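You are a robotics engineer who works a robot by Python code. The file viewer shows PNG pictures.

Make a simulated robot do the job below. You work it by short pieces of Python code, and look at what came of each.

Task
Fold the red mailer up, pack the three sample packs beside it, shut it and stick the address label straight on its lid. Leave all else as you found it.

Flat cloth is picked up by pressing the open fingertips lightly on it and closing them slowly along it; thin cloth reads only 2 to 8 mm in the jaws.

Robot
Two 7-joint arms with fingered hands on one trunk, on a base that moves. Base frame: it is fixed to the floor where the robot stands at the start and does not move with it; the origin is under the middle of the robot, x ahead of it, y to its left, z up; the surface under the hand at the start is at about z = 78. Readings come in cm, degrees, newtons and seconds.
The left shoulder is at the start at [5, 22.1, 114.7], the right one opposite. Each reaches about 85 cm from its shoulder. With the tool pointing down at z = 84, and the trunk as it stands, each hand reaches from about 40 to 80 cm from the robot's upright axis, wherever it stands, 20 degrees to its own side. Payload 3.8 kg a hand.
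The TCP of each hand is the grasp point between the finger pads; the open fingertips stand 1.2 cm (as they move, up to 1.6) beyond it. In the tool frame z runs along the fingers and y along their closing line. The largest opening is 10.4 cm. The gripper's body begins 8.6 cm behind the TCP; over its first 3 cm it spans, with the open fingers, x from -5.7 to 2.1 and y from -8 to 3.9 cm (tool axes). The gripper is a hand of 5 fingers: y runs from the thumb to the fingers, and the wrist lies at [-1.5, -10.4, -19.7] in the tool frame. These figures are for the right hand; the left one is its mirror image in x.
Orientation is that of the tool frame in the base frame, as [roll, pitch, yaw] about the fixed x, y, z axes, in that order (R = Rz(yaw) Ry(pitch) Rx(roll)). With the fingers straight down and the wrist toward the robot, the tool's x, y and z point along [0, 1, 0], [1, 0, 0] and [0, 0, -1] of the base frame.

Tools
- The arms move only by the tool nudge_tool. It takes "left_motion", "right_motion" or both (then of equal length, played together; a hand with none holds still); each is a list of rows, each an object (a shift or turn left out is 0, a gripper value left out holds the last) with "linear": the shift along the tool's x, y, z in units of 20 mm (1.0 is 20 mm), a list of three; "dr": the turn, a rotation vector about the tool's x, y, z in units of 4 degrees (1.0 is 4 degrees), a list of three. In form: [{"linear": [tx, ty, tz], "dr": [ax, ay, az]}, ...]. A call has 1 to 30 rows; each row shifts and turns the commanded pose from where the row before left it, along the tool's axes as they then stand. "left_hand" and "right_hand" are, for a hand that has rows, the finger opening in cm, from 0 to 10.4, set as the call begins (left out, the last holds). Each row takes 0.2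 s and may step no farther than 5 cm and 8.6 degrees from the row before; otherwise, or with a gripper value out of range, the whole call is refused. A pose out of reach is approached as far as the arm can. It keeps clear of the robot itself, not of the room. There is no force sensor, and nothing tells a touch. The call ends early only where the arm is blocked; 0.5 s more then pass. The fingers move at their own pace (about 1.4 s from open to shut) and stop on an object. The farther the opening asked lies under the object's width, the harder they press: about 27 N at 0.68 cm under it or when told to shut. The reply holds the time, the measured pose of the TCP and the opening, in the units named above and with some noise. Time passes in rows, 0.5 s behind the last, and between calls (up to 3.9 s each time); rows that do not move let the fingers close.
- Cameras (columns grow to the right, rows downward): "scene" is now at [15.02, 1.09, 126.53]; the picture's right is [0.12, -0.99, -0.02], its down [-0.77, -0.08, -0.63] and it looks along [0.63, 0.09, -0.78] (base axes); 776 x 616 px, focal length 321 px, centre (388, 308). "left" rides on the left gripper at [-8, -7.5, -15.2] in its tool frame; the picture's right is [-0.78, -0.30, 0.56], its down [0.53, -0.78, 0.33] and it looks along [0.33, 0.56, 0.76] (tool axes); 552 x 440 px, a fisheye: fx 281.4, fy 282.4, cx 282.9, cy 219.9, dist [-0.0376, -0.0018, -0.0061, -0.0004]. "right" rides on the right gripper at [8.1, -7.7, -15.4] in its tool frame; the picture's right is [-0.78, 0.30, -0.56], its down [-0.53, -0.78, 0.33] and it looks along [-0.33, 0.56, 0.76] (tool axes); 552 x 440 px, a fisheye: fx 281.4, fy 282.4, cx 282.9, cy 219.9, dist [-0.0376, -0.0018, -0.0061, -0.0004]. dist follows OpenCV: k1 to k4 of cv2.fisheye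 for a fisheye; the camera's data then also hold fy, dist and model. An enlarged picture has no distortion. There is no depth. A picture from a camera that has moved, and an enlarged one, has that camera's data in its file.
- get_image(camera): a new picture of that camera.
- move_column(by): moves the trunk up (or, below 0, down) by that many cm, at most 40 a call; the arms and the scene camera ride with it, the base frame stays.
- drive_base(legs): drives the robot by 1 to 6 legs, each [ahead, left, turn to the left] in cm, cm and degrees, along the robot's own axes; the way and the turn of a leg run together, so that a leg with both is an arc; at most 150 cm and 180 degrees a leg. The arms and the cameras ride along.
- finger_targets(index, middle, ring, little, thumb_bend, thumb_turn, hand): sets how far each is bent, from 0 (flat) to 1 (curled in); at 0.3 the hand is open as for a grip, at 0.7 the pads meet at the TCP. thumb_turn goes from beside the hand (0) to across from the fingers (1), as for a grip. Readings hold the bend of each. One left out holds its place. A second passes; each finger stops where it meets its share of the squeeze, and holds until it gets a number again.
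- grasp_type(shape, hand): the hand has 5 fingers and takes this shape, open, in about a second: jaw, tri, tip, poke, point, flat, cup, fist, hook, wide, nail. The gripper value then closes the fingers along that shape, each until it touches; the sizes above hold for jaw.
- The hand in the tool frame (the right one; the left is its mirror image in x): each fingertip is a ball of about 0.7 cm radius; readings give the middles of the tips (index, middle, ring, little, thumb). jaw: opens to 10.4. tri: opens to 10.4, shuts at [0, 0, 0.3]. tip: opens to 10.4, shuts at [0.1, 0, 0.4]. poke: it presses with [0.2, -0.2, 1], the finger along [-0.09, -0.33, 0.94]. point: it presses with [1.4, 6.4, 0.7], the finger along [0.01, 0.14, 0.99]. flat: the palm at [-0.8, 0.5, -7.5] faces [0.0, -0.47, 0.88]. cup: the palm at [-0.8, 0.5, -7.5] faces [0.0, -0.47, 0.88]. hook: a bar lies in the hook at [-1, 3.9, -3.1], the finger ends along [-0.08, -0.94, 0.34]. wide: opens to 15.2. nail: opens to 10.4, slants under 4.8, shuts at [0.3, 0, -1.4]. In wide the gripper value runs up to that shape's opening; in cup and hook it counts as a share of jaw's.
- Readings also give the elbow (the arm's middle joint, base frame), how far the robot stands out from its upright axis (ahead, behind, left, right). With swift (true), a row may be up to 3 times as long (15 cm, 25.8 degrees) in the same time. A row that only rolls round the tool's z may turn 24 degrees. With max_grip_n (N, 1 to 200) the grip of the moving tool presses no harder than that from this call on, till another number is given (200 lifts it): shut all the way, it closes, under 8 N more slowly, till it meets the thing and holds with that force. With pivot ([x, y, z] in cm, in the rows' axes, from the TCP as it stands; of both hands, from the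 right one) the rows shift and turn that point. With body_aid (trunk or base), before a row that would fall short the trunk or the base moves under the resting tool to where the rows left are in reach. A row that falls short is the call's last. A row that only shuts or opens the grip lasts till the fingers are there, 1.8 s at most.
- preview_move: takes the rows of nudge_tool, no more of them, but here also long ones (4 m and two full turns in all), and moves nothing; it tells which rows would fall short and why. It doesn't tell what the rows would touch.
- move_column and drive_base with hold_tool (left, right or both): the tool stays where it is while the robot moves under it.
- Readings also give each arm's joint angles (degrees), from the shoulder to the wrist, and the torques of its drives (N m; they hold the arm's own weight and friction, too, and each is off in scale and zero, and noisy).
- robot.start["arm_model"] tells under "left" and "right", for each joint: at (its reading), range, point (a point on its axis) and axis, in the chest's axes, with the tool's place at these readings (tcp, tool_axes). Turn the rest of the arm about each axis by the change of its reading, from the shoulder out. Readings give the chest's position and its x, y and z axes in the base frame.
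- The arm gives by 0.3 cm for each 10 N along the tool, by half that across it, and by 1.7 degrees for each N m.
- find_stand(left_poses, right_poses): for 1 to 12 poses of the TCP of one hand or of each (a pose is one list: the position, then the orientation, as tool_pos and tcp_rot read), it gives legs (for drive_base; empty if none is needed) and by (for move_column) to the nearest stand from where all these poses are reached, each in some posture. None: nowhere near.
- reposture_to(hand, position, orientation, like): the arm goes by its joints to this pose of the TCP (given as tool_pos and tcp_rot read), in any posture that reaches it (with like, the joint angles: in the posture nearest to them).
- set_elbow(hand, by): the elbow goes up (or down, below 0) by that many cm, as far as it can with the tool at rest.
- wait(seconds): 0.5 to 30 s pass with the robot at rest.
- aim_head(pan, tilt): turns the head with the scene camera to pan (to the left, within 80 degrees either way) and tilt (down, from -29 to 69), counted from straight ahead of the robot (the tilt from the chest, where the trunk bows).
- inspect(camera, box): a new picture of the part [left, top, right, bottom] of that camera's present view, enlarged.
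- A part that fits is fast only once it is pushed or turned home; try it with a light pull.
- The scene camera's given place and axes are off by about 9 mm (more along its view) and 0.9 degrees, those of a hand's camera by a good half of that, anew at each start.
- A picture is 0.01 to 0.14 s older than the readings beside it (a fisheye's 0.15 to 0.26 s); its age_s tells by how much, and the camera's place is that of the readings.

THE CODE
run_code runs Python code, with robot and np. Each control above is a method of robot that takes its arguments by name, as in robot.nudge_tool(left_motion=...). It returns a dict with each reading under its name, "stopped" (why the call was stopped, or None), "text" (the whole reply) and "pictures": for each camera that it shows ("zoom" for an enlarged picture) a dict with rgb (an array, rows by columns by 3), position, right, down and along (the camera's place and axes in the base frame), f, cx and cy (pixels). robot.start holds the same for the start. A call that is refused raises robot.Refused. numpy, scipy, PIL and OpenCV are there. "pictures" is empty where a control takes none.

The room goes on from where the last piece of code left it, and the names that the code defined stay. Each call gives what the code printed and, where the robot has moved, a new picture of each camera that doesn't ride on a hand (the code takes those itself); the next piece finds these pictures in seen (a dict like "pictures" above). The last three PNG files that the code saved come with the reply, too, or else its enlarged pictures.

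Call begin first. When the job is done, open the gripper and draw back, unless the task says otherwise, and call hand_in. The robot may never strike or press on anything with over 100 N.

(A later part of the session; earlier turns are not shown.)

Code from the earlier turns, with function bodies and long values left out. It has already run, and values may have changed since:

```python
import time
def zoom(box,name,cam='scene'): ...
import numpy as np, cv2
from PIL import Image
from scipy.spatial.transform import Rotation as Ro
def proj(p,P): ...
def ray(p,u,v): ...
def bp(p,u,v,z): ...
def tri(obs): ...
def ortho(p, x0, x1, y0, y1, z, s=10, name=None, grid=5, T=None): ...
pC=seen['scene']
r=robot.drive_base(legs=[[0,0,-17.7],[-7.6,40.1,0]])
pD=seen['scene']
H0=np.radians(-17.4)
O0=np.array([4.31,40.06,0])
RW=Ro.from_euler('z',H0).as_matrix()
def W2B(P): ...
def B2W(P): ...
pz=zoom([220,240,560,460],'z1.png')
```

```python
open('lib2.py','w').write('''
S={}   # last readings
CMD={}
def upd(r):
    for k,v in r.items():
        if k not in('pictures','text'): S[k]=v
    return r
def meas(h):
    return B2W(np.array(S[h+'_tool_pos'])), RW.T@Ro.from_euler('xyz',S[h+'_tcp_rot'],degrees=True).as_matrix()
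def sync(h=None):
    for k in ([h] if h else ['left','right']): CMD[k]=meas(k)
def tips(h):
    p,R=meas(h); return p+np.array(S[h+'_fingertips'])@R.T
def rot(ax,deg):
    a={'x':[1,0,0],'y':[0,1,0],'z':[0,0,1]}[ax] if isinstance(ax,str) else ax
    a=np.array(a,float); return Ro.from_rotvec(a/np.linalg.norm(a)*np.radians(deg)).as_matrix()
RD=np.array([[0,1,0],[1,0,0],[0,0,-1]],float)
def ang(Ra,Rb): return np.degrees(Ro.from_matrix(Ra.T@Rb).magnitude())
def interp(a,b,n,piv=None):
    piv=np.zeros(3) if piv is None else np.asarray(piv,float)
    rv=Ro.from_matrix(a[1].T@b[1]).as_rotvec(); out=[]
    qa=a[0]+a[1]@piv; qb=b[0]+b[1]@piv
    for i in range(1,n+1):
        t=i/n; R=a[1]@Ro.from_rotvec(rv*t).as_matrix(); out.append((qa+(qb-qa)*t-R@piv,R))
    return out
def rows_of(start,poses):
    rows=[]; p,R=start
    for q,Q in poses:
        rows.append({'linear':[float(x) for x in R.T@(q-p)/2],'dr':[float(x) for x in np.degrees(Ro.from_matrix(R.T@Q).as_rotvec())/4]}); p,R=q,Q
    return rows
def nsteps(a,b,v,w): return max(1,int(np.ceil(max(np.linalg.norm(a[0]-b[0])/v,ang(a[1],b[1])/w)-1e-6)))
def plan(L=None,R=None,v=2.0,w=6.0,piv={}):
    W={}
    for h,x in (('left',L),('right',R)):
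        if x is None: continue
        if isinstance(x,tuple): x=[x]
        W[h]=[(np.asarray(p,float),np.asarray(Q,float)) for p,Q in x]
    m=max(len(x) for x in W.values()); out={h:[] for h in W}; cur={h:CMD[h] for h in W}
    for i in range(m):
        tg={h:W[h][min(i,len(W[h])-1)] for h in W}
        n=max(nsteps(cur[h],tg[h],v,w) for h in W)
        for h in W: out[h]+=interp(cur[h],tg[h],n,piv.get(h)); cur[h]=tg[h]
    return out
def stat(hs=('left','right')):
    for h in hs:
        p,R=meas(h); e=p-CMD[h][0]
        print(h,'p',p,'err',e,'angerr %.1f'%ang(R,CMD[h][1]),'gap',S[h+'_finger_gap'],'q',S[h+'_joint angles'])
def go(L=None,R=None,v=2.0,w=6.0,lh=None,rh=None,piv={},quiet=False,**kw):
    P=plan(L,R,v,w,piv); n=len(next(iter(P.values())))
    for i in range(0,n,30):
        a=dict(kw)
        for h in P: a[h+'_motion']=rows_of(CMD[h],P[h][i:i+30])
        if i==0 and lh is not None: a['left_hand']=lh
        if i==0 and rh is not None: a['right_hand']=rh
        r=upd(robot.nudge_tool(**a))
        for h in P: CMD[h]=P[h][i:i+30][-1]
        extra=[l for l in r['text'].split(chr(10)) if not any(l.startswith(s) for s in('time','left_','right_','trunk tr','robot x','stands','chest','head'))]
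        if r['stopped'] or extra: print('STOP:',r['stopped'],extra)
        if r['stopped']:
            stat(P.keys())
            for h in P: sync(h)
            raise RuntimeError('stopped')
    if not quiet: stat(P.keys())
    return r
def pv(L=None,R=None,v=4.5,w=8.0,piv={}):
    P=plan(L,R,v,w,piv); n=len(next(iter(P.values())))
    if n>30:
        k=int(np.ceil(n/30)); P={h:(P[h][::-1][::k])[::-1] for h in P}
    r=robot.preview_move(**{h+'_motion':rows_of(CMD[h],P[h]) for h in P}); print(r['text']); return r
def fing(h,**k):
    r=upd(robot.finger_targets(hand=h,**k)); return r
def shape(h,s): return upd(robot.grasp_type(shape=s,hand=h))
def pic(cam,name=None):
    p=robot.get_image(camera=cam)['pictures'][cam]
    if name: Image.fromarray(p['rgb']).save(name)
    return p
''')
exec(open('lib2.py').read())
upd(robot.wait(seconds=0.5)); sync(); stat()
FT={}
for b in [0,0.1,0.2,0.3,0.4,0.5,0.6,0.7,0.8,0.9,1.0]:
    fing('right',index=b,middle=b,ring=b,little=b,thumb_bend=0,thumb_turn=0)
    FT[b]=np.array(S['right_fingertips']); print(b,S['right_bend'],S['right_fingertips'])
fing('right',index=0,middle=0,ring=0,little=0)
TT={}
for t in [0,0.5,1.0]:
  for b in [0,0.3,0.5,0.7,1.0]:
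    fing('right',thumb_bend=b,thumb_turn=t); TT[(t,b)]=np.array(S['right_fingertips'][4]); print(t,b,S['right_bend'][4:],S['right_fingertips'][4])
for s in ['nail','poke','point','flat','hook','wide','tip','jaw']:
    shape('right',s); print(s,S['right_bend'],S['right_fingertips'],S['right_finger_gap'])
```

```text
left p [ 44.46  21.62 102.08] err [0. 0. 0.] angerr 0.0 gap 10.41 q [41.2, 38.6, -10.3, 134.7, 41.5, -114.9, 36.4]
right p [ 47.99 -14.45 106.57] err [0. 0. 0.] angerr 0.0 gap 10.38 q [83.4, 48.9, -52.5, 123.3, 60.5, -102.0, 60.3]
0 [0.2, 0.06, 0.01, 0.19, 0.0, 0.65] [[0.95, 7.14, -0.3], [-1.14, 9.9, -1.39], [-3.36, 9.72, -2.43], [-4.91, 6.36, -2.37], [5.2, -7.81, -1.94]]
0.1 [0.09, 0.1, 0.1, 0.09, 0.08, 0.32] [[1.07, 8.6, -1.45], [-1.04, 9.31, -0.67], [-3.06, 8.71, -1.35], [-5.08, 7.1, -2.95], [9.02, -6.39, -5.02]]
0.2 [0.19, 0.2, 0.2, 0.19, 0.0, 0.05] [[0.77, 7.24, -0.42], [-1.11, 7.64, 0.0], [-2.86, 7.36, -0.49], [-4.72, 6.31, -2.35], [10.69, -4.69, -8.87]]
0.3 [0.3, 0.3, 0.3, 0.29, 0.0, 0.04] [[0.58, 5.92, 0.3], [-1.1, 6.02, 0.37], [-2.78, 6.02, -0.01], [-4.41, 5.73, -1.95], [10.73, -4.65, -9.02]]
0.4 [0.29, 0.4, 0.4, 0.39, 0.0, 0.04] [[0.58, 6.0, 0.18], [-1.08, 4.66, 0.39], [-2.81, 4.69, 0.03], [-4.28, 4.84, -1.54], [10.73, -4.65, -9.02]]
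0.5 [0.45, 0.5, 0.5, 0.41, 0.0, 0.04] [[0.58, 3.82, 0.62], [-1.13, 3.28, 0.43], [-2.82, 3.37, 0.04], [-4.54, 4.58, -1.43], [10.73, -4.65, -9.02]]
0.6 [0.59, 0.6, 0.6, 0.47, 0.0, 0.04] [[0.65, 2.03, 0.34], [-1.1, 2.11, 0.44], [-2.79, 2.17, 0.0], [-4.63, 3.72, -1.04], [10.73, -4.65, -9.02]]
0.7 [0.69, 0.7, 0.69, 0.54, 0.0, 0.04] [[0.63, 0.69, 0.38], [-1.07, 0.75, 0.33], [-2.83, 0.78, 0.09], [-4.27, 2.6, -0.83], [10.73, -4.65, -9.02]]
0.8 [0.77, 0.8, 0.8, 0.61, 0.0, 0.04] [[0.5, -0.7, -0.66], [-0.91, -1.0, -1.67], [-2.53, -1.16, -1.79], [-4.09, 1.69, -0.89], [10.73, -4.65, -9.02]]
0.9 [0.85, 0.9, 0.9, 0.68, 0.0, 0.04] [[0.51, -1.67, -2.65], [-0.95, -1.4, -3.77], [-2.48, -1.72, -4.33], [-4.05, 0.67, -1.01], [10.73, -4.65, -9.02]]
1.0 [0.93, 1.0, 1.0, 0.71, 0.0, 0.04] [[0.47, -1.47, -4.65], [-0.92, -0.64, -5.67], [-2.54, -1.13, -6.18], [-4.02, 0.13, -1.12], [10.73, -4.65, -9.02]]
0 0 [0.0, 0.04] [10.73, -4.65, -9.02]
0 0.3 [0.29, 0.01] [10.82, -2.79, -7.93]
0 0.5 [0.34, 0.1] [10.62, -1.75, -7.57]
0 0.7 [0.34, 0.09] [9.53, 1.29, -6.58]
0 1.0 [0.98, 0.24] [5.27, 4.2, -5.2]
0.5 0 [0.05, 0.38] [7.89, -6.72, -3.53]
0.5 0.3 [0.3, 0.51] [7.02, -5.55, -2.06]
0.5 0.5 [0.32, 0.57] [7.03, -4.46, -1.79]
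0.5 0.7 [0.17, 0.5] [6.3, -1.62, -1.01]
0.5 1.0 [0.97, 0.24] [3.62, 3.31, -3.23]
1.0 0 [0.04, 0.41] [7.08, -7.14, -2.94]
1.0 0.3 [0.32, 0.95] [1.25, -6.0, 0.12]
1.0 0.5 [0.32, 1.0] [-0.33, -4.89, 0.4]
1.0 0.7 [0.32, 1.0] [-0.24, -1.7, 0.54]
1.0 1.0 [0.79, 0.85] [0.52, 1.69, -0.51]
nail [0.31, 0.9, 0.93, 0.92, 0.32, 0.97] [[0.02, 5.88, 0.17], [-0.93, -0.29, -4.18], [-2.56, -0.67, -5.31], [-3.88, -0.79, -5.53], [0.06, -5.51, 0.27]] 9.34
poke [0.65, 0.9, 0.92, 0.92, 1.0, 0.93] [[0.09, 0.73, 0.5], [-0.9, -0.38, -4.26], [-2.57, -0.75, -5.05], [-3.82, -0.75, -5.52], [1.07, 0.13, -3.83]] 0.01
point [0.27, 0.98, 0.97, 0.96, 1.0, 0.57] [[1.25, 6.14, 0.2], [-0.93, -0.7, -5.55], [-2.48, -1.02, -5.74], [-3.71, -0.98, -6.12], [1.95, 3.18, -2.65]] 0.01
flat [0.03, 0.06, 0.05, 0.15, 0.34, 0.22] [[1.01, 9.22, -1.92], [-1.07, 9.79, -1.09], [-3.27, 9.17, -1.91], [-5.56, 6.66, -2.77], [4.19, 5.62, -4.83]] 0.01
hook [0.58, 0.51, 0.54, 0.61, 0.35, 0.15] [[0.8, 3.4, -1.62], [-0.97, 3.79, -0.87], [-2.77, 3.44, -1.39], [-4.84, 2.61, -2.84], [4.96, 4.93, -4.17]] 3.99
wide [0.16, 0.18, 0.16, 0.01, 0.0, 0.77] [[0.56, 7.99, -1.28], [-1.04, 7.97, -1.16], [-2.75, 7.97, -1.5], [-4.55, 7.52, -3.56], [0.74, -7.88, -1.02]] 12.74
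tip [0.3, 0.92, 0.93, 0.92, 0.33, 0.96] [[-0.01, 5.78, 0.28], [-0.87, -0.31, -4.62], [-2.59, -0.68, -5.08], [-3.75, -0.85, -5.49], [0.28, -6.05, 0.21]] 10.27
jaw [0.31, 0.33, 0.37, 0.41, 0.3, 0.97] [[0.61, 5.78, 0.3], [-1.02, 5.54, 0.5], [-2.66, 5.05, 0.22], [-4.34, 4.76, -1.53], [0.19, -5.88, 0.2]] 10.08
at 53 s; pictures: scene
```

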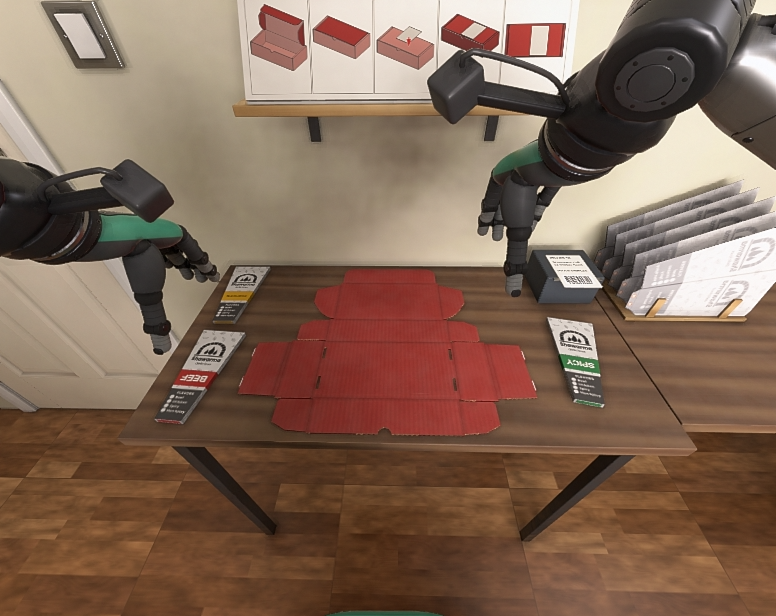

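```python
open('lib3.py','w').write('''
from scipy.optimize import least_squares
AM=robot.start['arm_model']
def chest():
    return B2W(np.array(S['chest position'])), RW.T@np.array(S['chest axes']).T
def fk_c(h,q):
    m=AM[h]; R=np.eye(3); t=np.zeros(3); pts=[]
    for i in range(7):
        a=np.array(m['axis'][i]); a=a/np.linalg.norm(a); p=np.array(m['point'][i]); pts.append(R@p+t)
        th=np.radians(q[i]-m['at'][i]); K=np.array([[0,-a[2],a[1]],[a[2],0,-a[0]],[-a[1],a[0],0]])
        Q=np.eye(3)+np.sin(th)*K+(1-np.cos(th))*K@K
        t=t+R@(p-Q@p); R=R@Q
    return R@np.array(m['tcp'])+t, R@np.array(m['tool_axes']).T, np.array(pts)
def fk(h,q,ch=None):
    c,C=ch or chest(); p,R,pts=fk_c(h,q); return c+C@p, C@R, pts@C.T+c
def ik(h,p,R,q0=None,ch=None,wq=0.003,mar=3):
    ch=ch or chest(); rg=np.array(AM[h]['range']); lo,hi=rg[:,0]+mar,rg[:,1]-mar
    q0=np.clip(np.array(S[h+'_joint angles'] if q0 is None else q0,float),lo+.01,hi-.01)
    def f(q):
        a,A,_=fk(h,q,ch); return np.r_[a-p,np.degrees(Ro.from_matrix(A.T@R).as_rotvec())*0.4,wq*(q-q0)]
    s=least_squares(f,q0,bounds=(lo,hi),max_nfev=60)
    return s.x,np.linalg.norm(s.fun[:6]),fk(h,s.x,ch)[2]
def mir(p,R):
    M=np.diag([1,-1,1.]); return M@np.asarray(p,float), M@R@np.diag([-1,1,1.])
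''')
exec(open('lib3.py').read())
upd(robot.wait(seconds=1))
for h in ['left','right']:
    p,R,pts=fk(h,S[h+'_joint angles']); print(p,meas(h)[0],ang(R,meas(h)[1])); print((pts-p)@R)
print(chest())
t0=time.time()
# orientation: yaw about z (wrist direction), pitch (fingers tipped forward)
for pitch in [-20,0,20,40,60,80]:
  for yaw in [-30,0,45,90,120,150]:
    R=rot('z',yaw)@rot('y',-pitch)@RD
    q,e,pts=ik('right',np.array([53,-13,84]),R,q0=[20,30,0,100,30,-60,30])
    print(pitch,yaw,'e %.1f'%e,np.round(q),'elbow',np.round(pts[3]),'wrist',np.round(pts[5]))
print(time.time()-t0)
```

```text
[ 44.56  21.75 102.14] [ 44.45  21.65 102.07] 0.05022883237202703
[[ -6.6  -39.05 -12.53]
 [  0.3  -39.05 -12.54]
 [  5.77 -35.32  -6.8 ]
 [ 18.13 -24.     5.26]
 [ 13.5  -17.79  -2.43]
 [  1.5  -10.44 -19.72]
 [  1.5   -7.13 -15.33]]
[ 48.02 -14.27 106.65] [ 47.99 -14.42 106.58] 0.16414116953209534
[[ -1.02 -42.58  -8.  ]
 [ -7.92 -42.57  -7.99]
 [-14.52 -36.99  -6.53]
 [-28.35 -21.81  -4.42]
 [-20.45 -16.29  -9.52]
 [ -1.51 -10.45 -19.73]
 [ -1.51  -7.14 -15.34]]
(array([  1.54,   0.04, 115.21]), array([[ 0.99,  0.  ,  0.14],
       [-0.  ,  1.  , -0.  ],
       [-0.14,  0.  ,  0.99]]))
-20 -30 e 0.0 [  40.   10.  -24.   96.    9. -111.   52.] elbow [ 23. -26.  92.] wrist [ 50. -13. 106.]
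-20 0 e 0.0 [  42.   17.  -27.   96.   23. -104.   29.] elbow [ 24. -29.  93.] wrist [ 50. -15. 106.]
-20 45 e 0.0 [ 47.  21. -30.  91.  41. -98. -12.] elbow [ 25. -31.  95.] wrist [ 52. -16. 106.]
-20 90 e 0.0 [  52.   19.  -33.   84.   53. -103.  -55.] elbow [ 27. -30.  96.] wrist [ 54. -16. 106.]
-20 120 e 0.0 [  55.   18.  -36.   79.   57. -109.  -83.] elbow [ 28. -30.  97.] wrist [ 56. -15. 106.]
-20 150 e 0.0 [  61.   20.  -45.   76.   64. -112. -109.] elbow [ 29. -30.  99.] wrist [ 56. -13. 106.]
0 -30 e 0.0 [  31.   11.  -30.  108.  -11. -103.   54.] elbow [ 19. -26.  89.] wrist [ 43.  -9. 104.]
0 0 e 0.0 [ 29.  21. -27. 113.  11. -89.  32.] elbow [ 18. -31.  90.] wrist [ 43. -15. 104.]
0 45 e 0.0 [ 34.  29. -24. 105.  48. -78. -14.] elbow [ 19. -35.  92.] wrist [ 47. -21. 104.]
0 90 e 0.0 [ 44.  21. -20.  83.  66. -97. -63.] elbow [ 24. -31.  94.] wrist [ 54. -23. 104.]
0 120 e 0.0 [  55.   14.  -23.   66.   66. -112.  -92.] elbow [ 28. -28.  97.] wrist [ 60. -21. 104.]
0 150 e 0.0 [  73.   18.  -57.   51.   89. -112. -118.] elbow [ 32. -29. 104.] wrist [ 63. -17. 104.]
20 -30 e 0.0 [ 21.  11. -36. 113. -35. -90.  59.] elbow [ 14. -26.  87.] wrist [38. -6. 99.]
20 0 e 0.0 [ 13.  21. -25. 122.  -8. -67.  34.] elbow [ 11. -31.  87.] wrist [ 36. -15.  99.]
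20 45 e 0.0 [ 19.  34. -16. 111.  58. -54. -23.] elbow [ 13. -38.  91.] wrist [ 42. -26.  99.]
20 90 e 0.0 [ 39.  17.  -7.  78.  76. -97. -74.] elbow [ 22. -30.  92.] wrist [ 54. -30.  99.]
20 120 e 0.0 [  61.   15.  -25.   46.   84. -112. -100.] elbow [ 30. -29. 100.] wrist [ 63. -27.  99.]
20 150 e 1.9 [  91.    7. -128.   20.  161. -112. -139.] elbow [ 34. -23. 109.] wrist [ 66. -20. 100.]
40 -30 e 0.0 [ 17.  14. -44. 109. -57. -82.  72.] elbow [ 12. -27.  87.] wrist [34. -4. 92.]
40 0 e 0.0 [ -5.   7. -17. 121. -30. -35.  32.] elbow [  2. -25.  86.] wrist [ 32. -15.  92.]
40 45 e 0.0 [  5.  19.  -1. 108.  76. -46. -55.] elbow [  7. -32.  87.] wrist [ 39. -29.  92.]
40 90 e 0.0 [  38.   10.    7.   67.   84. -102.  -85.] elbow [ 22. -28.  91.] wrist [ 54. -34.  92.]
40 120 e 1.1 [  76.   15.  -76.   14.  142. -112. -118.] elbow [ 33. -27. 104.] wrist [ 63. -30.  93.]
40 150 e 6.9 [  88.   15. -115.   30.  161. -112. -132.] elbow [ 34. -27. 108.] wrist [ 64. -23.  97.]
60 -30 e 0.0 [ 21.  20. -56.  99. -75. -85.  90.] elbow [ 13. -30.  87.] wrist [33. -3. 85.]
60 0 e 0.0 [-13. -12.  -6. 112.  -3.   6. -10.] elbow [ -2. -16.  87.] wrist [ 31. -15.  85.]
60 45 e 0.0 [ 14.  50. -35.  98.   8.  26.  36.] elbow [ 10. -43.  95.] wrist [ 38. -30.  85.]
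60 90 e 0.0 [  42.    5.   20.   49.   87. -109.  -96.] elbow [ 24. -26.  92.] wrist [ 54. -35.  85.]
60 120 e 4.4 [  70.   20.  -78.   21.  161. -112. -115.] elbow [ 31. -29. 102.] wrist [ 60. -32.  88.]
60 150 e 11.6 [  79.   22.  -97.   36.  161. -112. -121.] elbow [ 32. -30. 105.] wrist [ 62. -26.  93.]
80 -30 e 0.0 [ 29.  20. -68.  83. -88. -96. 105.] elbow [ 17. -29.  89.] wrist [34. -4. 77.]
80 0 e 0.0 [ -7.  -3.  -9.  95.   8.  38. -15.] elbow [  0. -20.  86.] wrist [ 32. -15.  77.]
80 45 e 0.0 [ 13.  34. -29.  82.   5.  52.  31.] elbow [ 10. -37.  90.] wrist [ 39. -29.  77.]
80 90 e 0.5 [  54.   12.   -8.   13.  125. -112. -114.] elbow [ 28. -28.  97.] wrist [ 54. -34.  78.]
80 120 e 7.5 [  58.   21.  -57.   26.  161. -112. -107.] elbow [ 28. -30.  98.] wrist [ 57. -32.  82.]
80 150 e 15.2 [  63.   24.  -69.   39.  161. -112. -101.] elbow [ 29. -32. 100.] wrist [ 59. -27.  86.]
5.663549184799194
at 54 s; pictures: scene
```

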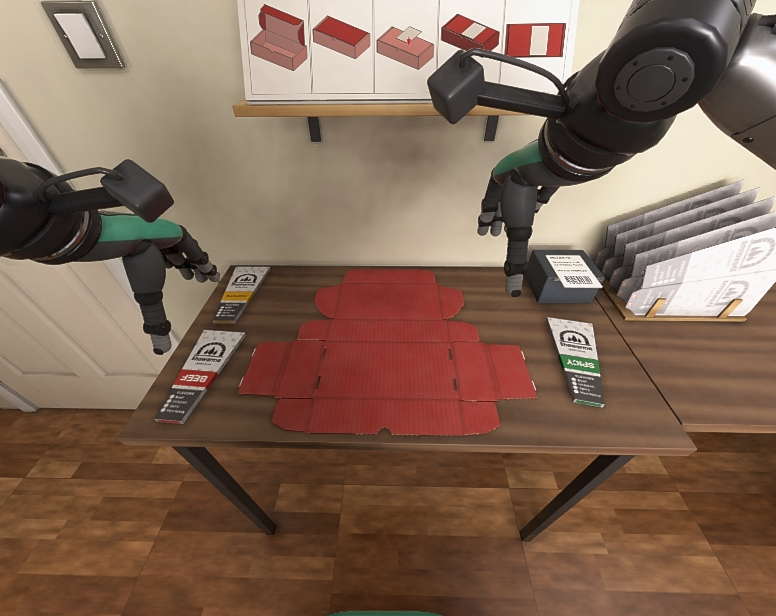

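```python
def OR(yaw=0,pitch=0,roll=0,h='right'):
    # yaw>0: hand turned inward; pitch>0: fingers tipped forward; roll about the hand's heading
    R=rot('z',yaw)@rot('x',roll)@rot('y',-pitch)@RD
    return R if h=='right' else mir([0,0,0],R)[1]
def OL(yaw=0,pitch=0,roll=0): return OR(yaw,pitch,roll,'left')
sync()
CAL=[]
poses=[([52,-14,92],OR(0,0)),([50,-10,88],OR(45,-10)),([54,-12,90],OR(85,0)),([48,-8,86],OR(20,25)),([54,-2,86],OR(60,15)),([50,-4,98],OR(10,-10))]
for p,R in poses:
    go(R=(p,R),v=3,w=8); upd(robot.wait(seconds=0.5))
    CAL.append(('right',meas('right'),pic('right')))
go(R=([48,-30,98],OR(10,5)),v=3,w=8)
for p,R in poses:
    go(L=mir(p,R),v=3,w=8); upd(robot.wait(seconds=0.5))
    CAL.append(('left',meas('left'),pic('left')))
go(L=([48,30,98],OL(10,5)),v=3,w=8)
Image.fromarray(np.vstack([np.hstack([c[2]['rgb'] for c in CAL[i:i+3]]) for i in range(0,6,3)])).save('a.png')
Image.fromarray(np.vstack([np.hstack([c[2]['rgb'] for c in CAL[i:i+3]]) for i in range(6,12,3)])).save('b.png')
```

```text
STOP: None ["right joints allow a turn about the tool's z of: [120.0, -210.0]"]
right p [ 52.05 -13.71  91.88] err [ 0.05  0.29 -0.12] angerr 0.1 gap 10.2 q [69.2, 49.4, -63.3, 118.2, 42.8, -84.1, 61.2]
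STOP: None ["right joints allow a turn about the tool's z of: [170.0, -160.0]"]
right p [50.04 -9.88 87.95] err [ 0.04  0.12 -0.05] angerr 0.3 gap 10.2 q [70.8, 46.2, -66.5, 107.5, 67.7, -71.5, 11.7]
STOP: None ["right joints allow a turn about the tool's z of: [210.0, -120.0]"]
right p [ 54.04 -11.92  90.03] err [0.04 0.08 0.03] angerr 0.2 gap 10.2 q [70.6, 41.8, -58.5, 86.2, 96.6, -75.2, -49.5]
STOP: None ["right joints allow a turn about the tool's z of: [100.0, -280.0]"]
right p [48.   -7.78 86.15] err [0.   0.22 0.15] angerr 0.4 gap 10.2 q [31.4, 51.3, -52.2, 131.1, 1.6, -55.1, 56.5]
STOP: None ["right joints allow a turn about the tool's z of: [170.0, -160.0]"]
right p [54.05 -1.93 86.05] err [0.05 0.07 0.05] angerr 0.3 gap 10.2 q [64.4, 42.7, -68.0, 99.7, 76.0, -40.7, -12.6]
STOP: None ["right joints allow a turn about the tool's z of: [130.0, -140.0]"]
right p [49.94 -3.9  97.99] err [-0.06  0.1  -0.01] angerr 0.4 gap 10.2 q [83.8, 32.0, -67.2, 107.8, 58.9, -94.4, 57.8]
STOP: None ["right joints allow a turn about the tool's z of: [150.0, -200.0]"]
right p [ 48.02 -29.94  98.23] err [0.02 0.06 0.23] angerr 0.2 gap 10.2 q [65.9, 89.0, -53.7, 127.2, 69.9, -57.1, 34.3]
STOP: None ["left joints allow a turn about the tool's z of: [210.0, -30.0]"]
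left p [52.29 14.1  92.05] err [0.29 0.1  0.05] angerr 0.1 gap 10.41 q [44.6, 33.8, -34.2, 118.2, 27.3, -96.4, 42.7]
STOP: None ["left joints allow a turn about the tool's z of: [160.0, -170.0]"]
left p [50.25  9.95 88.09] err [ 0.25 -0.05  0.09] angerr 0.3 gap 10.41 q [48.5, 32.8, -38.1, 107.1, 52.9, -88.6, 1.2]
STOP: None ["left joints allow a turn about the tool's z of: [120.0, -120.0]"]
left p [54.04 12.05 90.06] err [0.04 0.05 0.06] angerr 0.3 gap 10.41 q [55.5, 30.7, -33.6, 86.2, 79.1, -89.8, -50.3]
STOP: None ["left joints allow a turn about the tool's z of: [280.0, -50.0]"]
left p [48.09  7.95 86.16] err [ 0.09 -0.05  0.16] angerr 0.2 gap 10.41 q [5.9, 26.1, -24.0, 131.2, 5.3, -56.5, 20.7]
STOP: None ["left joints allow a turn about the tool's z of: [160.0, -130.0]"]
left p [54.19  2.   86.04] err [ 0.19 -0.    0.04] angerr 0.1 gap 10.41 q [41.1, 28.6, -36.6, 100.2, 61.7, -60.0, -22.6]
STOP: None ["left joints allow a turn about the tool's z of: [140.0, -130.0]"]
left p [50.18  3.99 97.92] err [ 0.18 -0.01 -0.08] angerr 0.4 gap 10.41 q [62.2, 18.2, -41.7, 107.8, 37.3, -111.0, 42.4]
STOP: None ["left joints allow a turn about the tool's z of: [200.0, -60.0]"]
left p [48.18 29.96 98.1 ] err [ 0.18 -0.04  0.1 ] angerr 0.1 gap 10.41 q [17.1, 71.9, 1.9, 127.1, 63.3, -71.6, 26.7]
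at 86 s; pictures: scene, a.png, b.png
```

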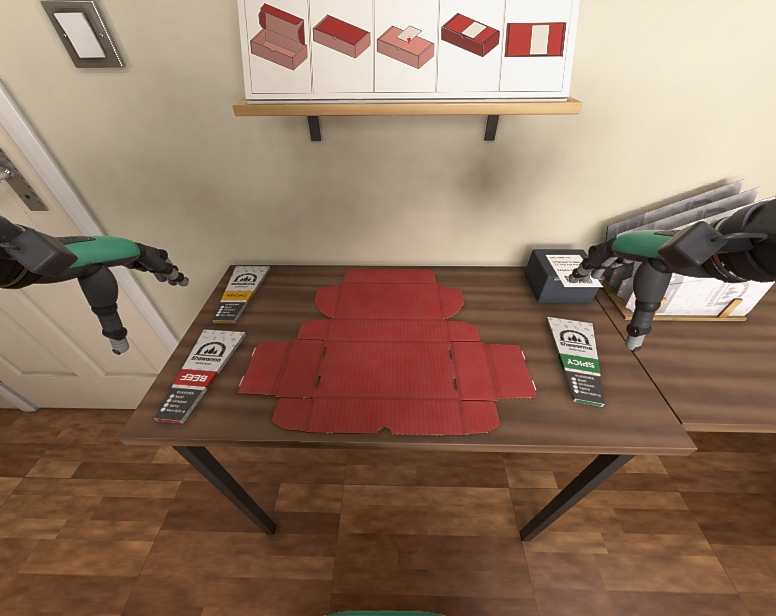

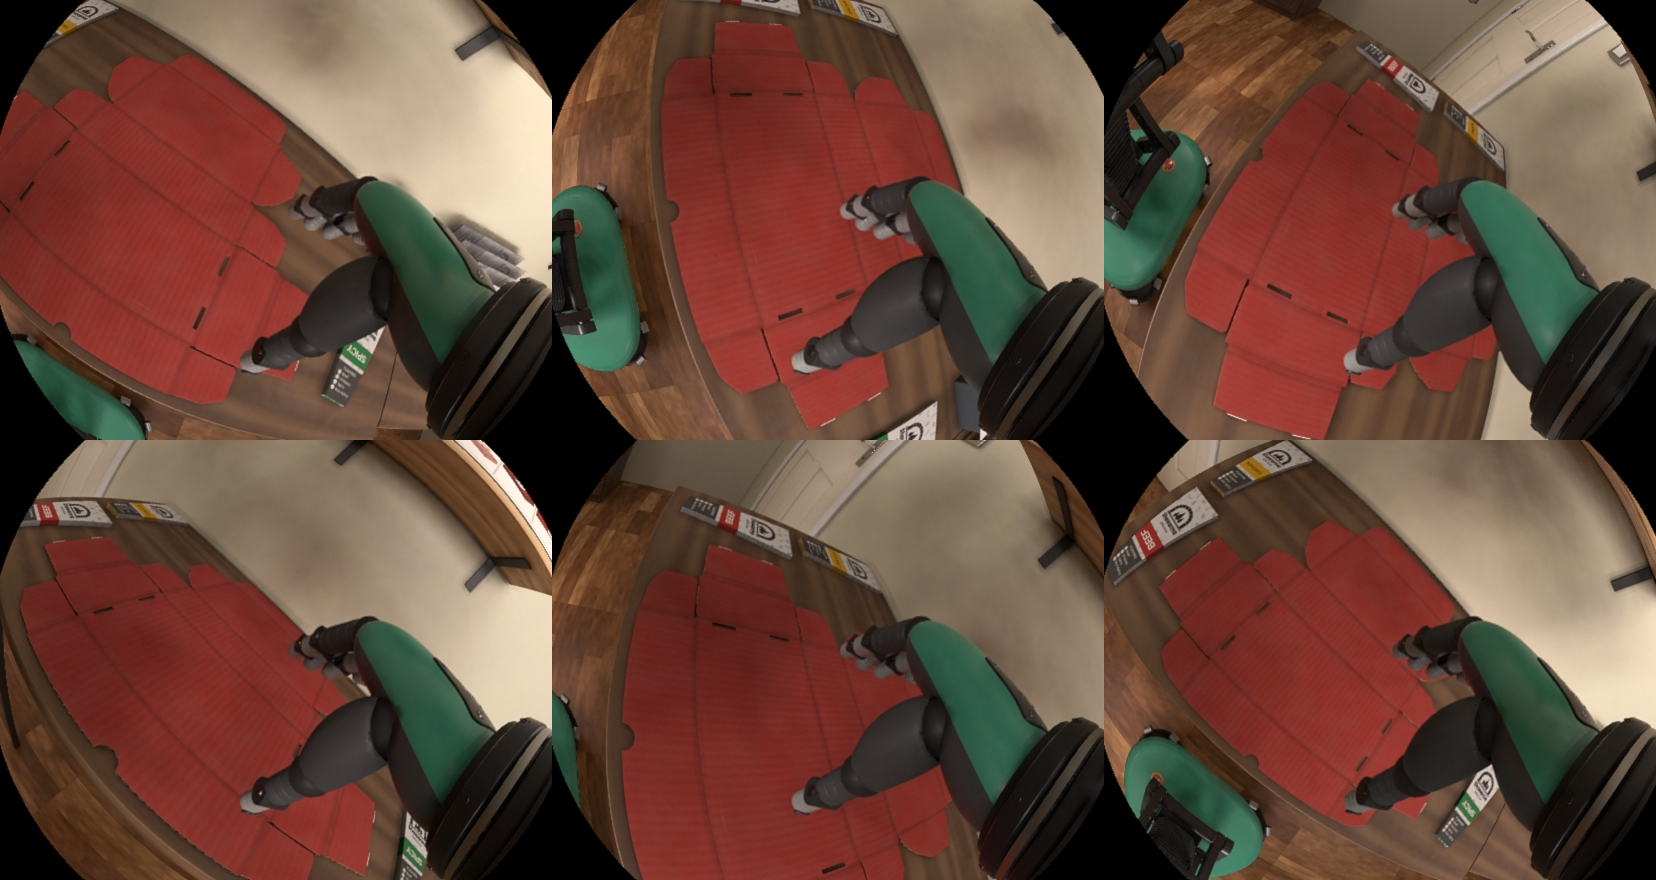

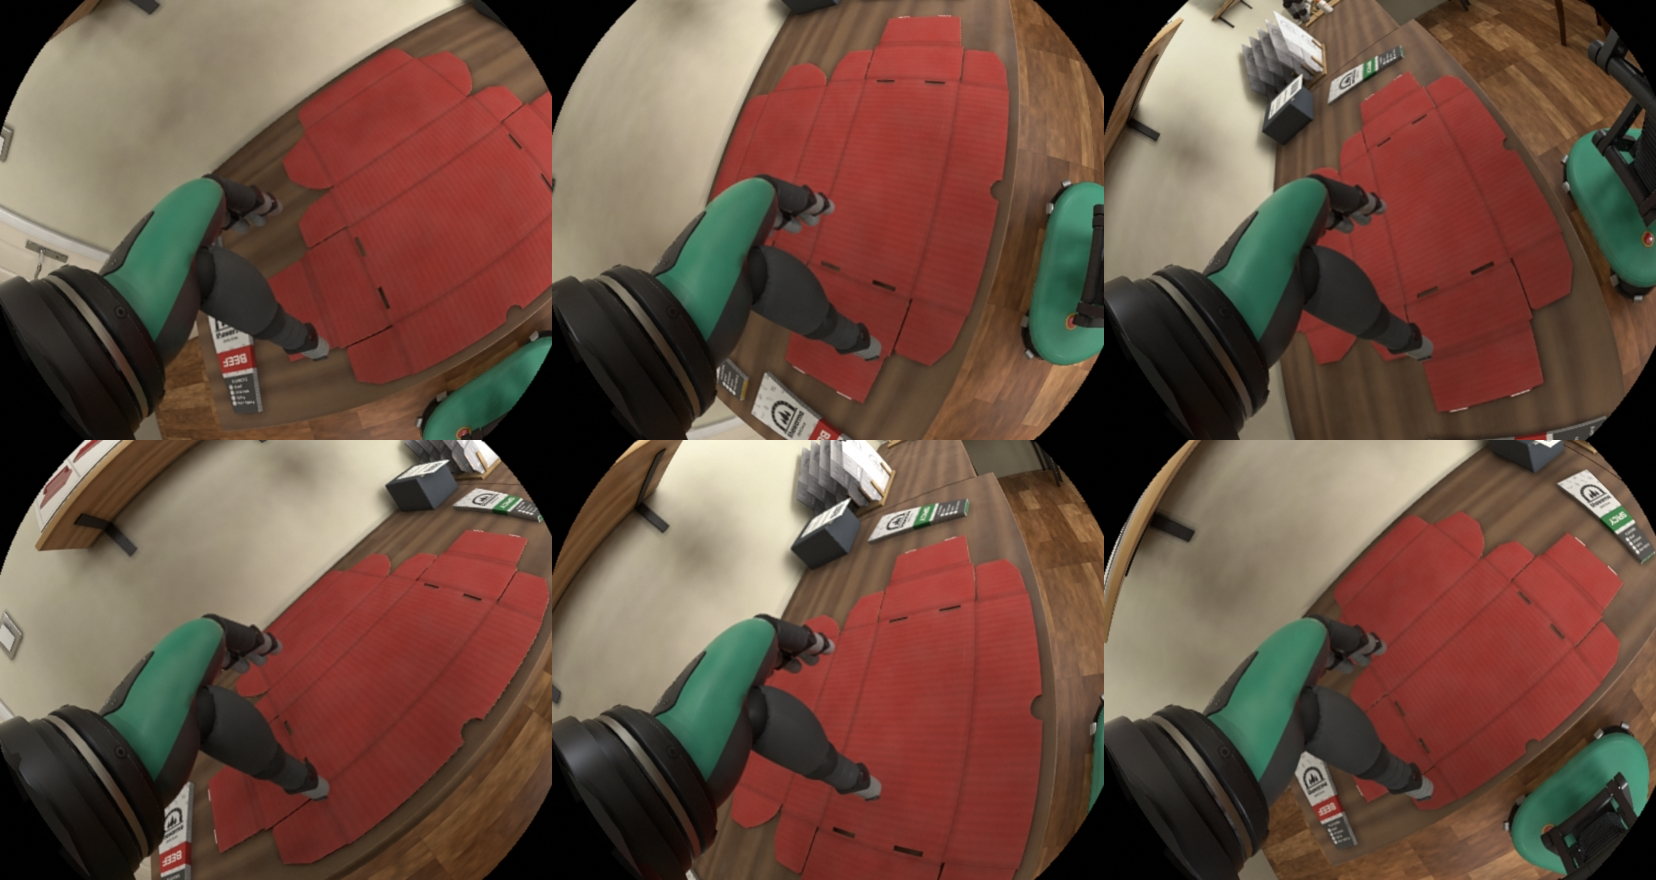

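```python
src=open('lib2.py').read().replace("'chest','head'))]","'chest','head')) and 'joints allow' not in l]").replace("S={}   # last readings\nCMD={}\n","")
open('lib2.py','w').write(src); exec(src)
pE=seen['scene']
SC=[pz, zoom([230,300,400,440],'t.png'), zoom([380,300,550,440],'t.png'), zoom([290,250,480,360],'t.png')]
LM=np.array([[56.45,12.4],[49.6,12.6],[56.05,-12.35],[49.2,-12.2],[40.6,0.45],[59.1,26.1],[47.3,26.4],[58.3,-26.5],[46.2,-26.2],[46.4,19.2],[45.8,-18.8],[59.8,18.7],[59.2,-19.2],[65.8,12.5],[65.5,-12.7],[77.6,11.3],[77.3,-12.2],[75.8,16.8],[75.3,-17.8],[42.1,19.0],[41.3,-18.5],[83.3,10.2],[83.2,-11.4],[64.1,18.5],[63.5,-18.9]])
def feat(im):
    im=im.astype(np.float32); return cv2.GaussianBlur((im[...,0]-im[...,1])/(im[...,0]+im[...,1]+im[...,2]+30),(0,0),1.0)
s=10; ZR=78.2
def patch(p,c,h): return feat(ortho(p,c[0]-h,c[0]+h+1e-6,c[1]-h,c[1]+h+1e-6,ZR,s=s,grid=0,T=W2B))
views=[(c[0],c[2]) for c in CAL]+[('scene',p) for p in SC]
OBS=[]
for vi,(cam,p) in enumerate(views):
    for li,c in enumerate(LM):
        uv=proj(p,W2B([c[0],c[1],ZR])); H,Wd=p['rgb'].shape[:2]
        if not(15<uv[0]<Wd-15 and 15<uv[1]<H-15): continue
        t=patch(pz,c,2.0); im=patch(p,c,4.0)
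        m=cv2.matchTemplate(im,t,cv2.TM_CCOEFF_NORMED); _,mx,_,(j,i)=cv2.minMaxLoc(m)
        if mx<0.85 or not(0<i<m.shape[0]-1 and 0<j<m.shape[1]-1): continue
        di=0.5*(m[i-1,j]-m[i+1,j])/(m[i-1,j]-2*m[i,j]+m[i+1,j]); dj=0.5*(m[i,j-1]-m[i,j+1])/(m[i,j-1]-2*m[i,j]+m[i,j+1])
        q=np.array([c[0]-(i+di-20)/s,c[1]-(j+dj-20)/s,ZR])
        OBS.append((vi,li,proj(p,W2B(q))))
print(len(OBS),np.bincount([o[0] for o in OBS]))
def corr(p,d):
    A=np.array([p['right'],p['down'],p['along']],float).T
    U,_,Vt=np.linalg.svd(A); A=U@Vt
    q=dict(p); B=A@Ro.from_rotvec(np.radians(d[3:])).as_matrix()
    q['position']=np.asarray(p['position'])+A@d[:3]; q['right'],q['down'],q['along']=B.T; return q
ci={'left':0,'right':1,'scene':2}
def resid(x):
    D=x[:18].reshape(3,6); P=x[18:].reshape(-1,3); out=[]
    vs=[corr(p,D[ci[c]]) for c,p in views]
    for vi,li,uv in OBS: out+=list((proj(vs[vi],W2B(P[li]))-uv)*281/vs[vi]['f'])
    return np.r_[out,(D/np.array([.6,.6,.6,.6,.6,.6])).ravel()*0.5]
x0=np.r_[np.zeros(18),np.c_[LM,np.full(len(LM),ZR)].ravel()]
sol=least_squares(resid,x0,loss='soft_l1',f_scale=0.7)
print(np.sqrt(np.mean(sol.fun**2)),np.median(abs(sol.fun)))
DC=sol.x[:18].reshape(3,6); print(DC); LP=sol.x[18:].reshape(-1,3); print(np.c_[LP,np.bincount([o[1] for o in OBS])])
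```

```text
207 [22  6 10  5  4 19 18 12 13 14 11 17 25 10  9 12]
1.3179370845650529 0.1564932825468388
[[-0.29 -0.07 -1.65 -0.05 -0.04 -0.12]
 [-0.08 -0.34 -0.07  0.42  0.29 -0.24]
 [ 1.74 -0.02  0.7   0.22 -0.5   0.06]]
[[ 57.04  11.18  78.02   8.  ]
 [ 50.15  11.34  78.02   8.  ]
 [ 56.59 -13.45  78.09  11.  ]
 [ 49.74 -13.32  78.09  10.  ]
 [ 41.16  -0.83  78.17  14.  ]
 [ 59.82  25.04  77.85   4.  ]
 [ 47.81  25.09  78.14   3.  ]
 [ 58.78 -27.34  78.17   9.  ]
 [ 46.72 -27.13  78.21  10.  ]
 [ 47.04  17.9   77.92   5.  ]
 [ 46.36 -19.87  78.15  11.  ]
 [ 60.41  17.55  78.04   5.  ]
 [ 59.63 -20.21  78.19   9.  ]
 [ 66.41  11.31  78.01   7.  ]
 [ 65.96 -13.74  78.1    9.  ]
 [ 78.41  10.32  77.87   7.  ]
 [ 77.68 -13.25  78.14   9.  ]
 [ 76.26  15.71  78.19   7.  ]
 [ 75.54 -18.75  78.28  11.  ]
 [ 42.67  17.71  78.05   5.  ]
 [ 41.87 -19.56  78.28  10.  ]
 [ 83.81   9.18  78.12   7.  ]
 [ 83.47 -12.38  78.23   9.  ]
 [ 64.74  17.4   77.98   7.  ]
 [ 63.92 -19.88  78.18  12.  ]]
at 86 s; pictures: t.png
```

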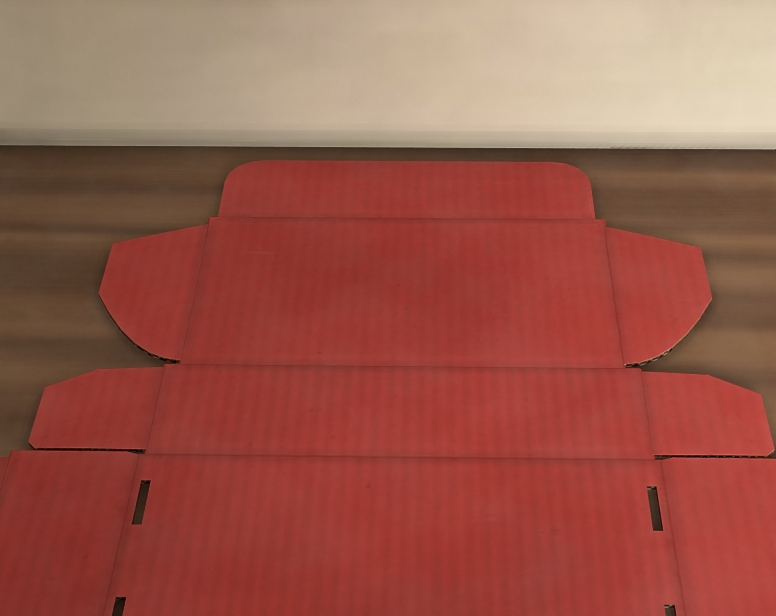

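```python
e=np.linalg.norm(sol.fun[:2*len(OBS)].reshape(-1,2),axis=1)
print(np.sort(e)[-20:])
OBS=[o for o,x in zip(OBS,e) if x<1.2]
sol=least_squares(resid,sol.x,loss='soft_l1',f_scale=0.5)
print(np.sqrt(np.mean(sol.fun[:2*len(OBS)]**2)))
DC=sol.x[:18].reshape(3,6); print(DC); LP=sol.x[18:].reshape(-1,3); print(LP[:,2])
J=sol.jac; cov=np.linalg.inv(J.T@J)*0.3**2; print(np.sqrt(np.diag(cov))[:18].reshape(3,6))
def cam(c,box=None):
    if box is None: p=robot.get_image(camera=c)['pictures'][c]
    else: p=robot.inspect(camera=c,box=[int(b) for b in box])['pictures']['zoom']
    return p
ims=[]
upd(robot.wait(seconds=0.5))
for c in ['left','right']:
    p=corr(pic(c),DC[ci[c]]); im=cv2.resize(p['rgb'],None,fx=3,fy=3,interpolation=cv2.INTER_CUBIC)
    for t in tips(c):
        uv=proj(p,W2B(t)); d=np.linalg.norm(W2B(t)-p['position']); cv2.circle(im,tuple(int(x) for x in (uv+.5)*3-.5),int(0.7/d*281*3),(255,255,0),1)
    ims.append(im[500:1200,600:1150])
p=corr(pic('scene'),DC[2]); im=cv2.resize(p['rgb'],None,fx=4,fy=4,interpolation=cv2.INTER_CUBIC)
for c in ['left','right']:
    for t in tips(c):
        uv=proj(p,W2B(t)); d=(W2B(t)-p['position'])@p['along']; cv2.circle(im,tuple(int(x) for x in (uv+.5)*4-.5),int(0.7/d*321*4),(255,255,0),1)
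Image.fromarray(np.hstack(ims)).save('a.png')
Image.fromarray(np.hstack([im[900:1500,300:900],im[900:1500,2200:2800]])).save('b.png')
```

```text
[ 1.04  1.05  1.07  1.1   1.19  1.26  1.33  1.46  1.48  1.53  1.78  2.34  2.43  2.7   2.81  3.54  5.16  8.12 14.32 19.09]
0.26526302601884694
[[-0.3  -0.08 -1.69 -0.07 -0.05 -0.13]
 [-0.03 -0.35 -0.11  0.42  0.24 -0.28]
 [ 1.78 -0.11  0.65  0.15 -0.53  0.07]]
[78.05 78.05 78.13 78.11 78.25 77.92 78.21 78.19 78.18 78.08 78.17 78.11 78.19 78.02 78.11 77.86 78.14 78.21 78.19 78.08 78.29 78.14 78.25 78.07 78.2 ]
[[0.04 0.04 0.03 0.06 0.05 0.04]
 [0.04 0.04 0.03 0.05 0.06 0.04]
 [0.12 0.1  0.05 0.08 0.1  0.06]]
at 87 s; pictures: scene, a.png, b.png
```

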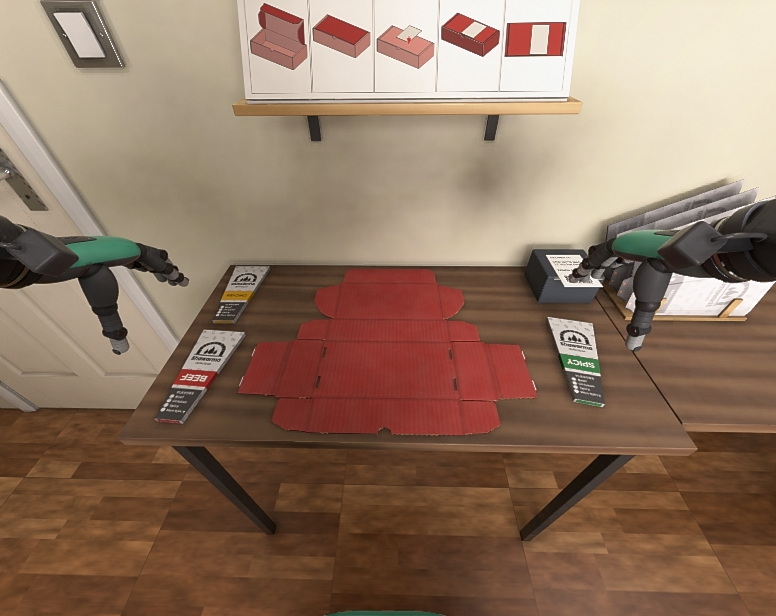

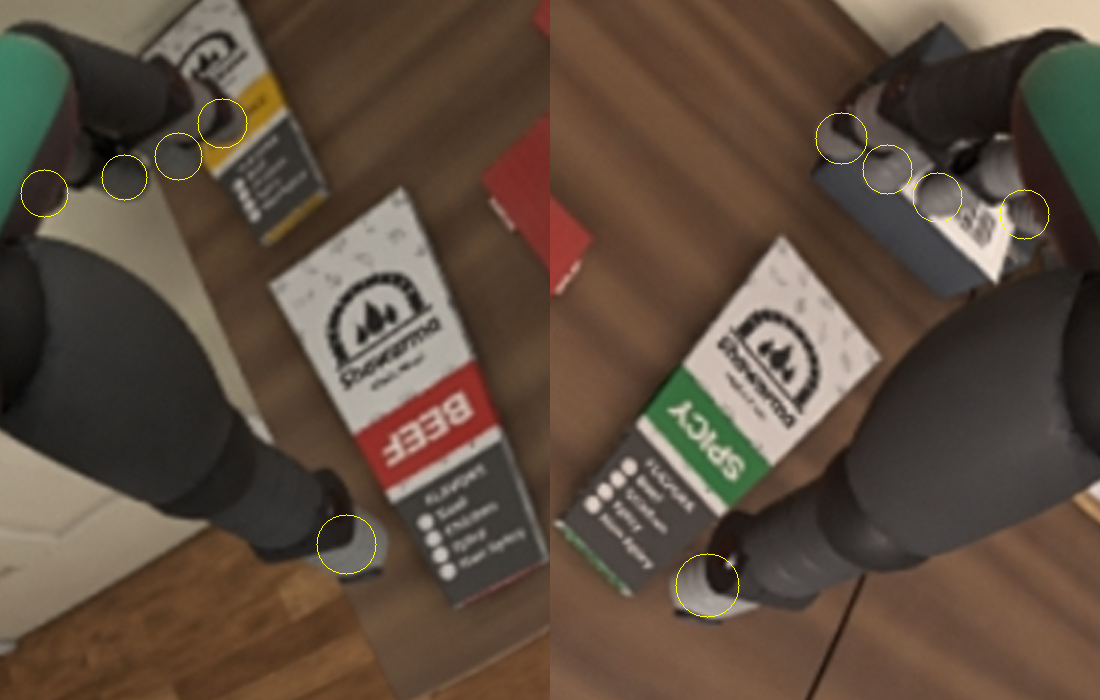

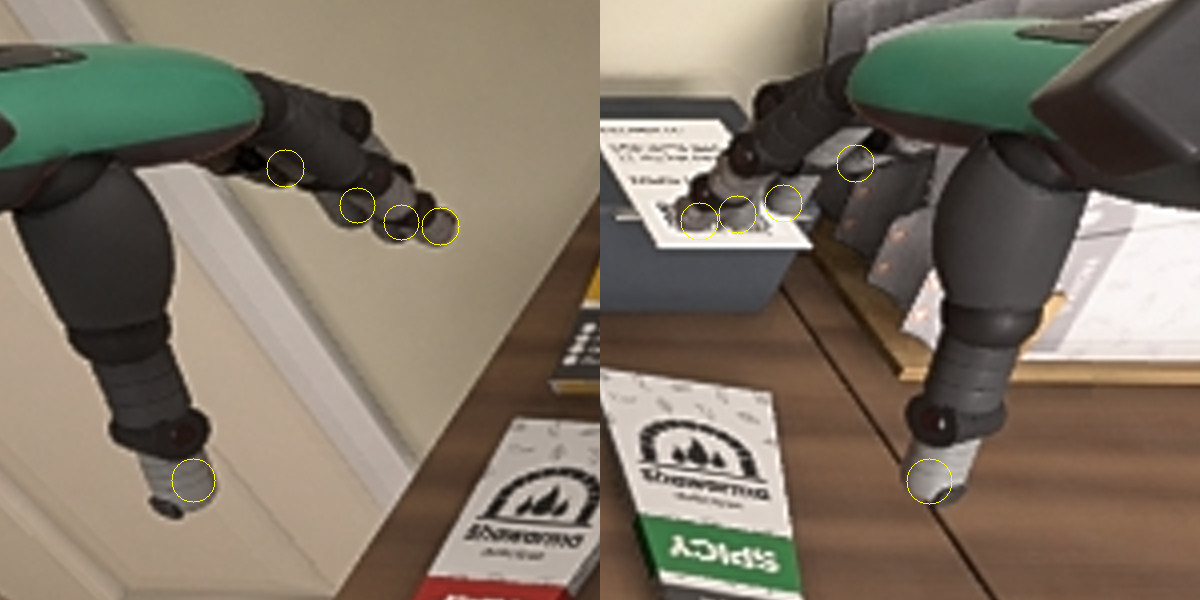

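```python
def cpic(c,box=None):
    return corr(cam(c,box),DC[ci[c]])
def Rxz(x,z):
    z=np.array(z,float); z/=np.linalg.norm(z); x=np.array(x,float); x-=z*(x@z); x/=np.linalg.norm(x); return np.array([x,np.cross(z,x),z]).T
def zat(P,half,c='scene',base=None):
    p=base or cpic(c); uv=proj(p,W2B(P)); d=np.linalg.norm(W2B(P)-p['position']); h=half/d*p['f']
    H,Wd=p['rgb'].shape[:2]
    b=[max(0,uv[0]-h*1.26),max(0,uv[1]-h),min(Wd,uv[0]+h*1.26),min(H,uv[1]+h)]
    return cpic(c,b)
Rs=Rxz([-0.8,0,0.6],[0,1,0])
print(ik('right',np.array([46,2,103]),Rs))
go(R=([46,2,103],Rs),v=3,w=8)
def gridtool(p,h,x=0,yr=(-10,12),zr=(-14,4)):
    im=p['rgb'].copy(); P,R=meas(h)
    for y in range(yr[0],yr[1]+1,2):
        for z in range(zr[0],zr[1]+1,2):
            uv=proj(p,W2B(P+R@np.array([x,y,z]))); cv2.circle(im,(int(uv[0]),int(uv[1])),4 if (y==0 and z==0) else 2 if (y==0 or z==0) else 1,(0,255,255),-1)
    for t in tips(h):
        uv=proj(p,W2B(t)); d=(W2B(t)-p['position'])@p['along']; cv2.circle(im,(int(uv[0]),int(uv[1])),int(0.7/d*p['f']),(255,255,0),1)
    return im
ims=[]
for sh,g in [('jaw',10.4),('jaw',0),('nail',3.0),('nail',0)]:
    if S['right_shape']!=sh or g==10.4: shape('right',sh)
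    go(R=CMD['right'],rh=g,quiet=True); upd(robot.wait(seconds=1.5))
    print(sh,g,S['right_bend'],S['right_fingertips'])
    P,R=meas('right'); ims.append(gridtool(zat(P+R@np.array([0,0,-4]),9.5),'right'))
Image.fromarray(np.vstack([np.hstack(ims[:2]),np.hstack(ims[2:])])).save('a.png')
```

```text
(array([ 53.33,  50.46, -73.09, 107.82,  44.1 ,  39.26,  58.9 ]), np.float64(0.005405971477368684), array([[  5.44, -15.19, 114.6 ],
       [  5.43, -22.09, 114.6 ],
       [  9.38, -28.85, 110.67],
       [ 20.75, -42.83, 100.58],
       [ 28.52, -35.9 ,  97.34],
       [ 40.93, -17.72,  93.74],
       [ 42.92, -13.33,  96.39]]))
right p [ 46.08   2.06 103.19] err [0.08 0.06 0.19] angerr 0.3 gap 10.2 q [16.0, 22.0, -23.2, 108.0, 142.3, -36.5, -60.7]
jaw 10.4 [0.31, 0.3, 0.3, 0.3, 0.33, 0.97] [[0.61, 5.78, 0.3], [-1.1, 5.98, 0.43], [-2.67, 5.92, 0.04], [-4.28, 5.67, -1.85], [0.02, -5.91, 0.28]]
jaw 0 [0.71, 0.72, 0.71, 0.71, 0.75, 1.0] [[0.69, 0.3, 0.39], [-1.34, 0.1, 0.26], [-2.75, 0.44, 0.01], [-4.16, 0.55, -1.2], [-0.24, 0.16, -0.05]]
nail 3.0 [0.7, 0.93, 0.95, 0.96, 0.5, 1.0] [[0.19, 2.19, -1.31], [-0.91, -0.29, -4.69], [-2.53, -0.64, -5.57], [-3.63, -0.82, -6.2], [0.18, -2.16, -1.52]]
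nail 0 [0.77, 1.0, 1.0, 1.0, 0.52, 1.0] [[0.54, 0.35, -1.36], [-0.92, -0.23, -5.95], [-2.43, -0.56, -6.57], [-3.7, -0.57, -7.16], [0.22, -0.57, -1.52]]
at 106 s; pictures: scene, a.png
```

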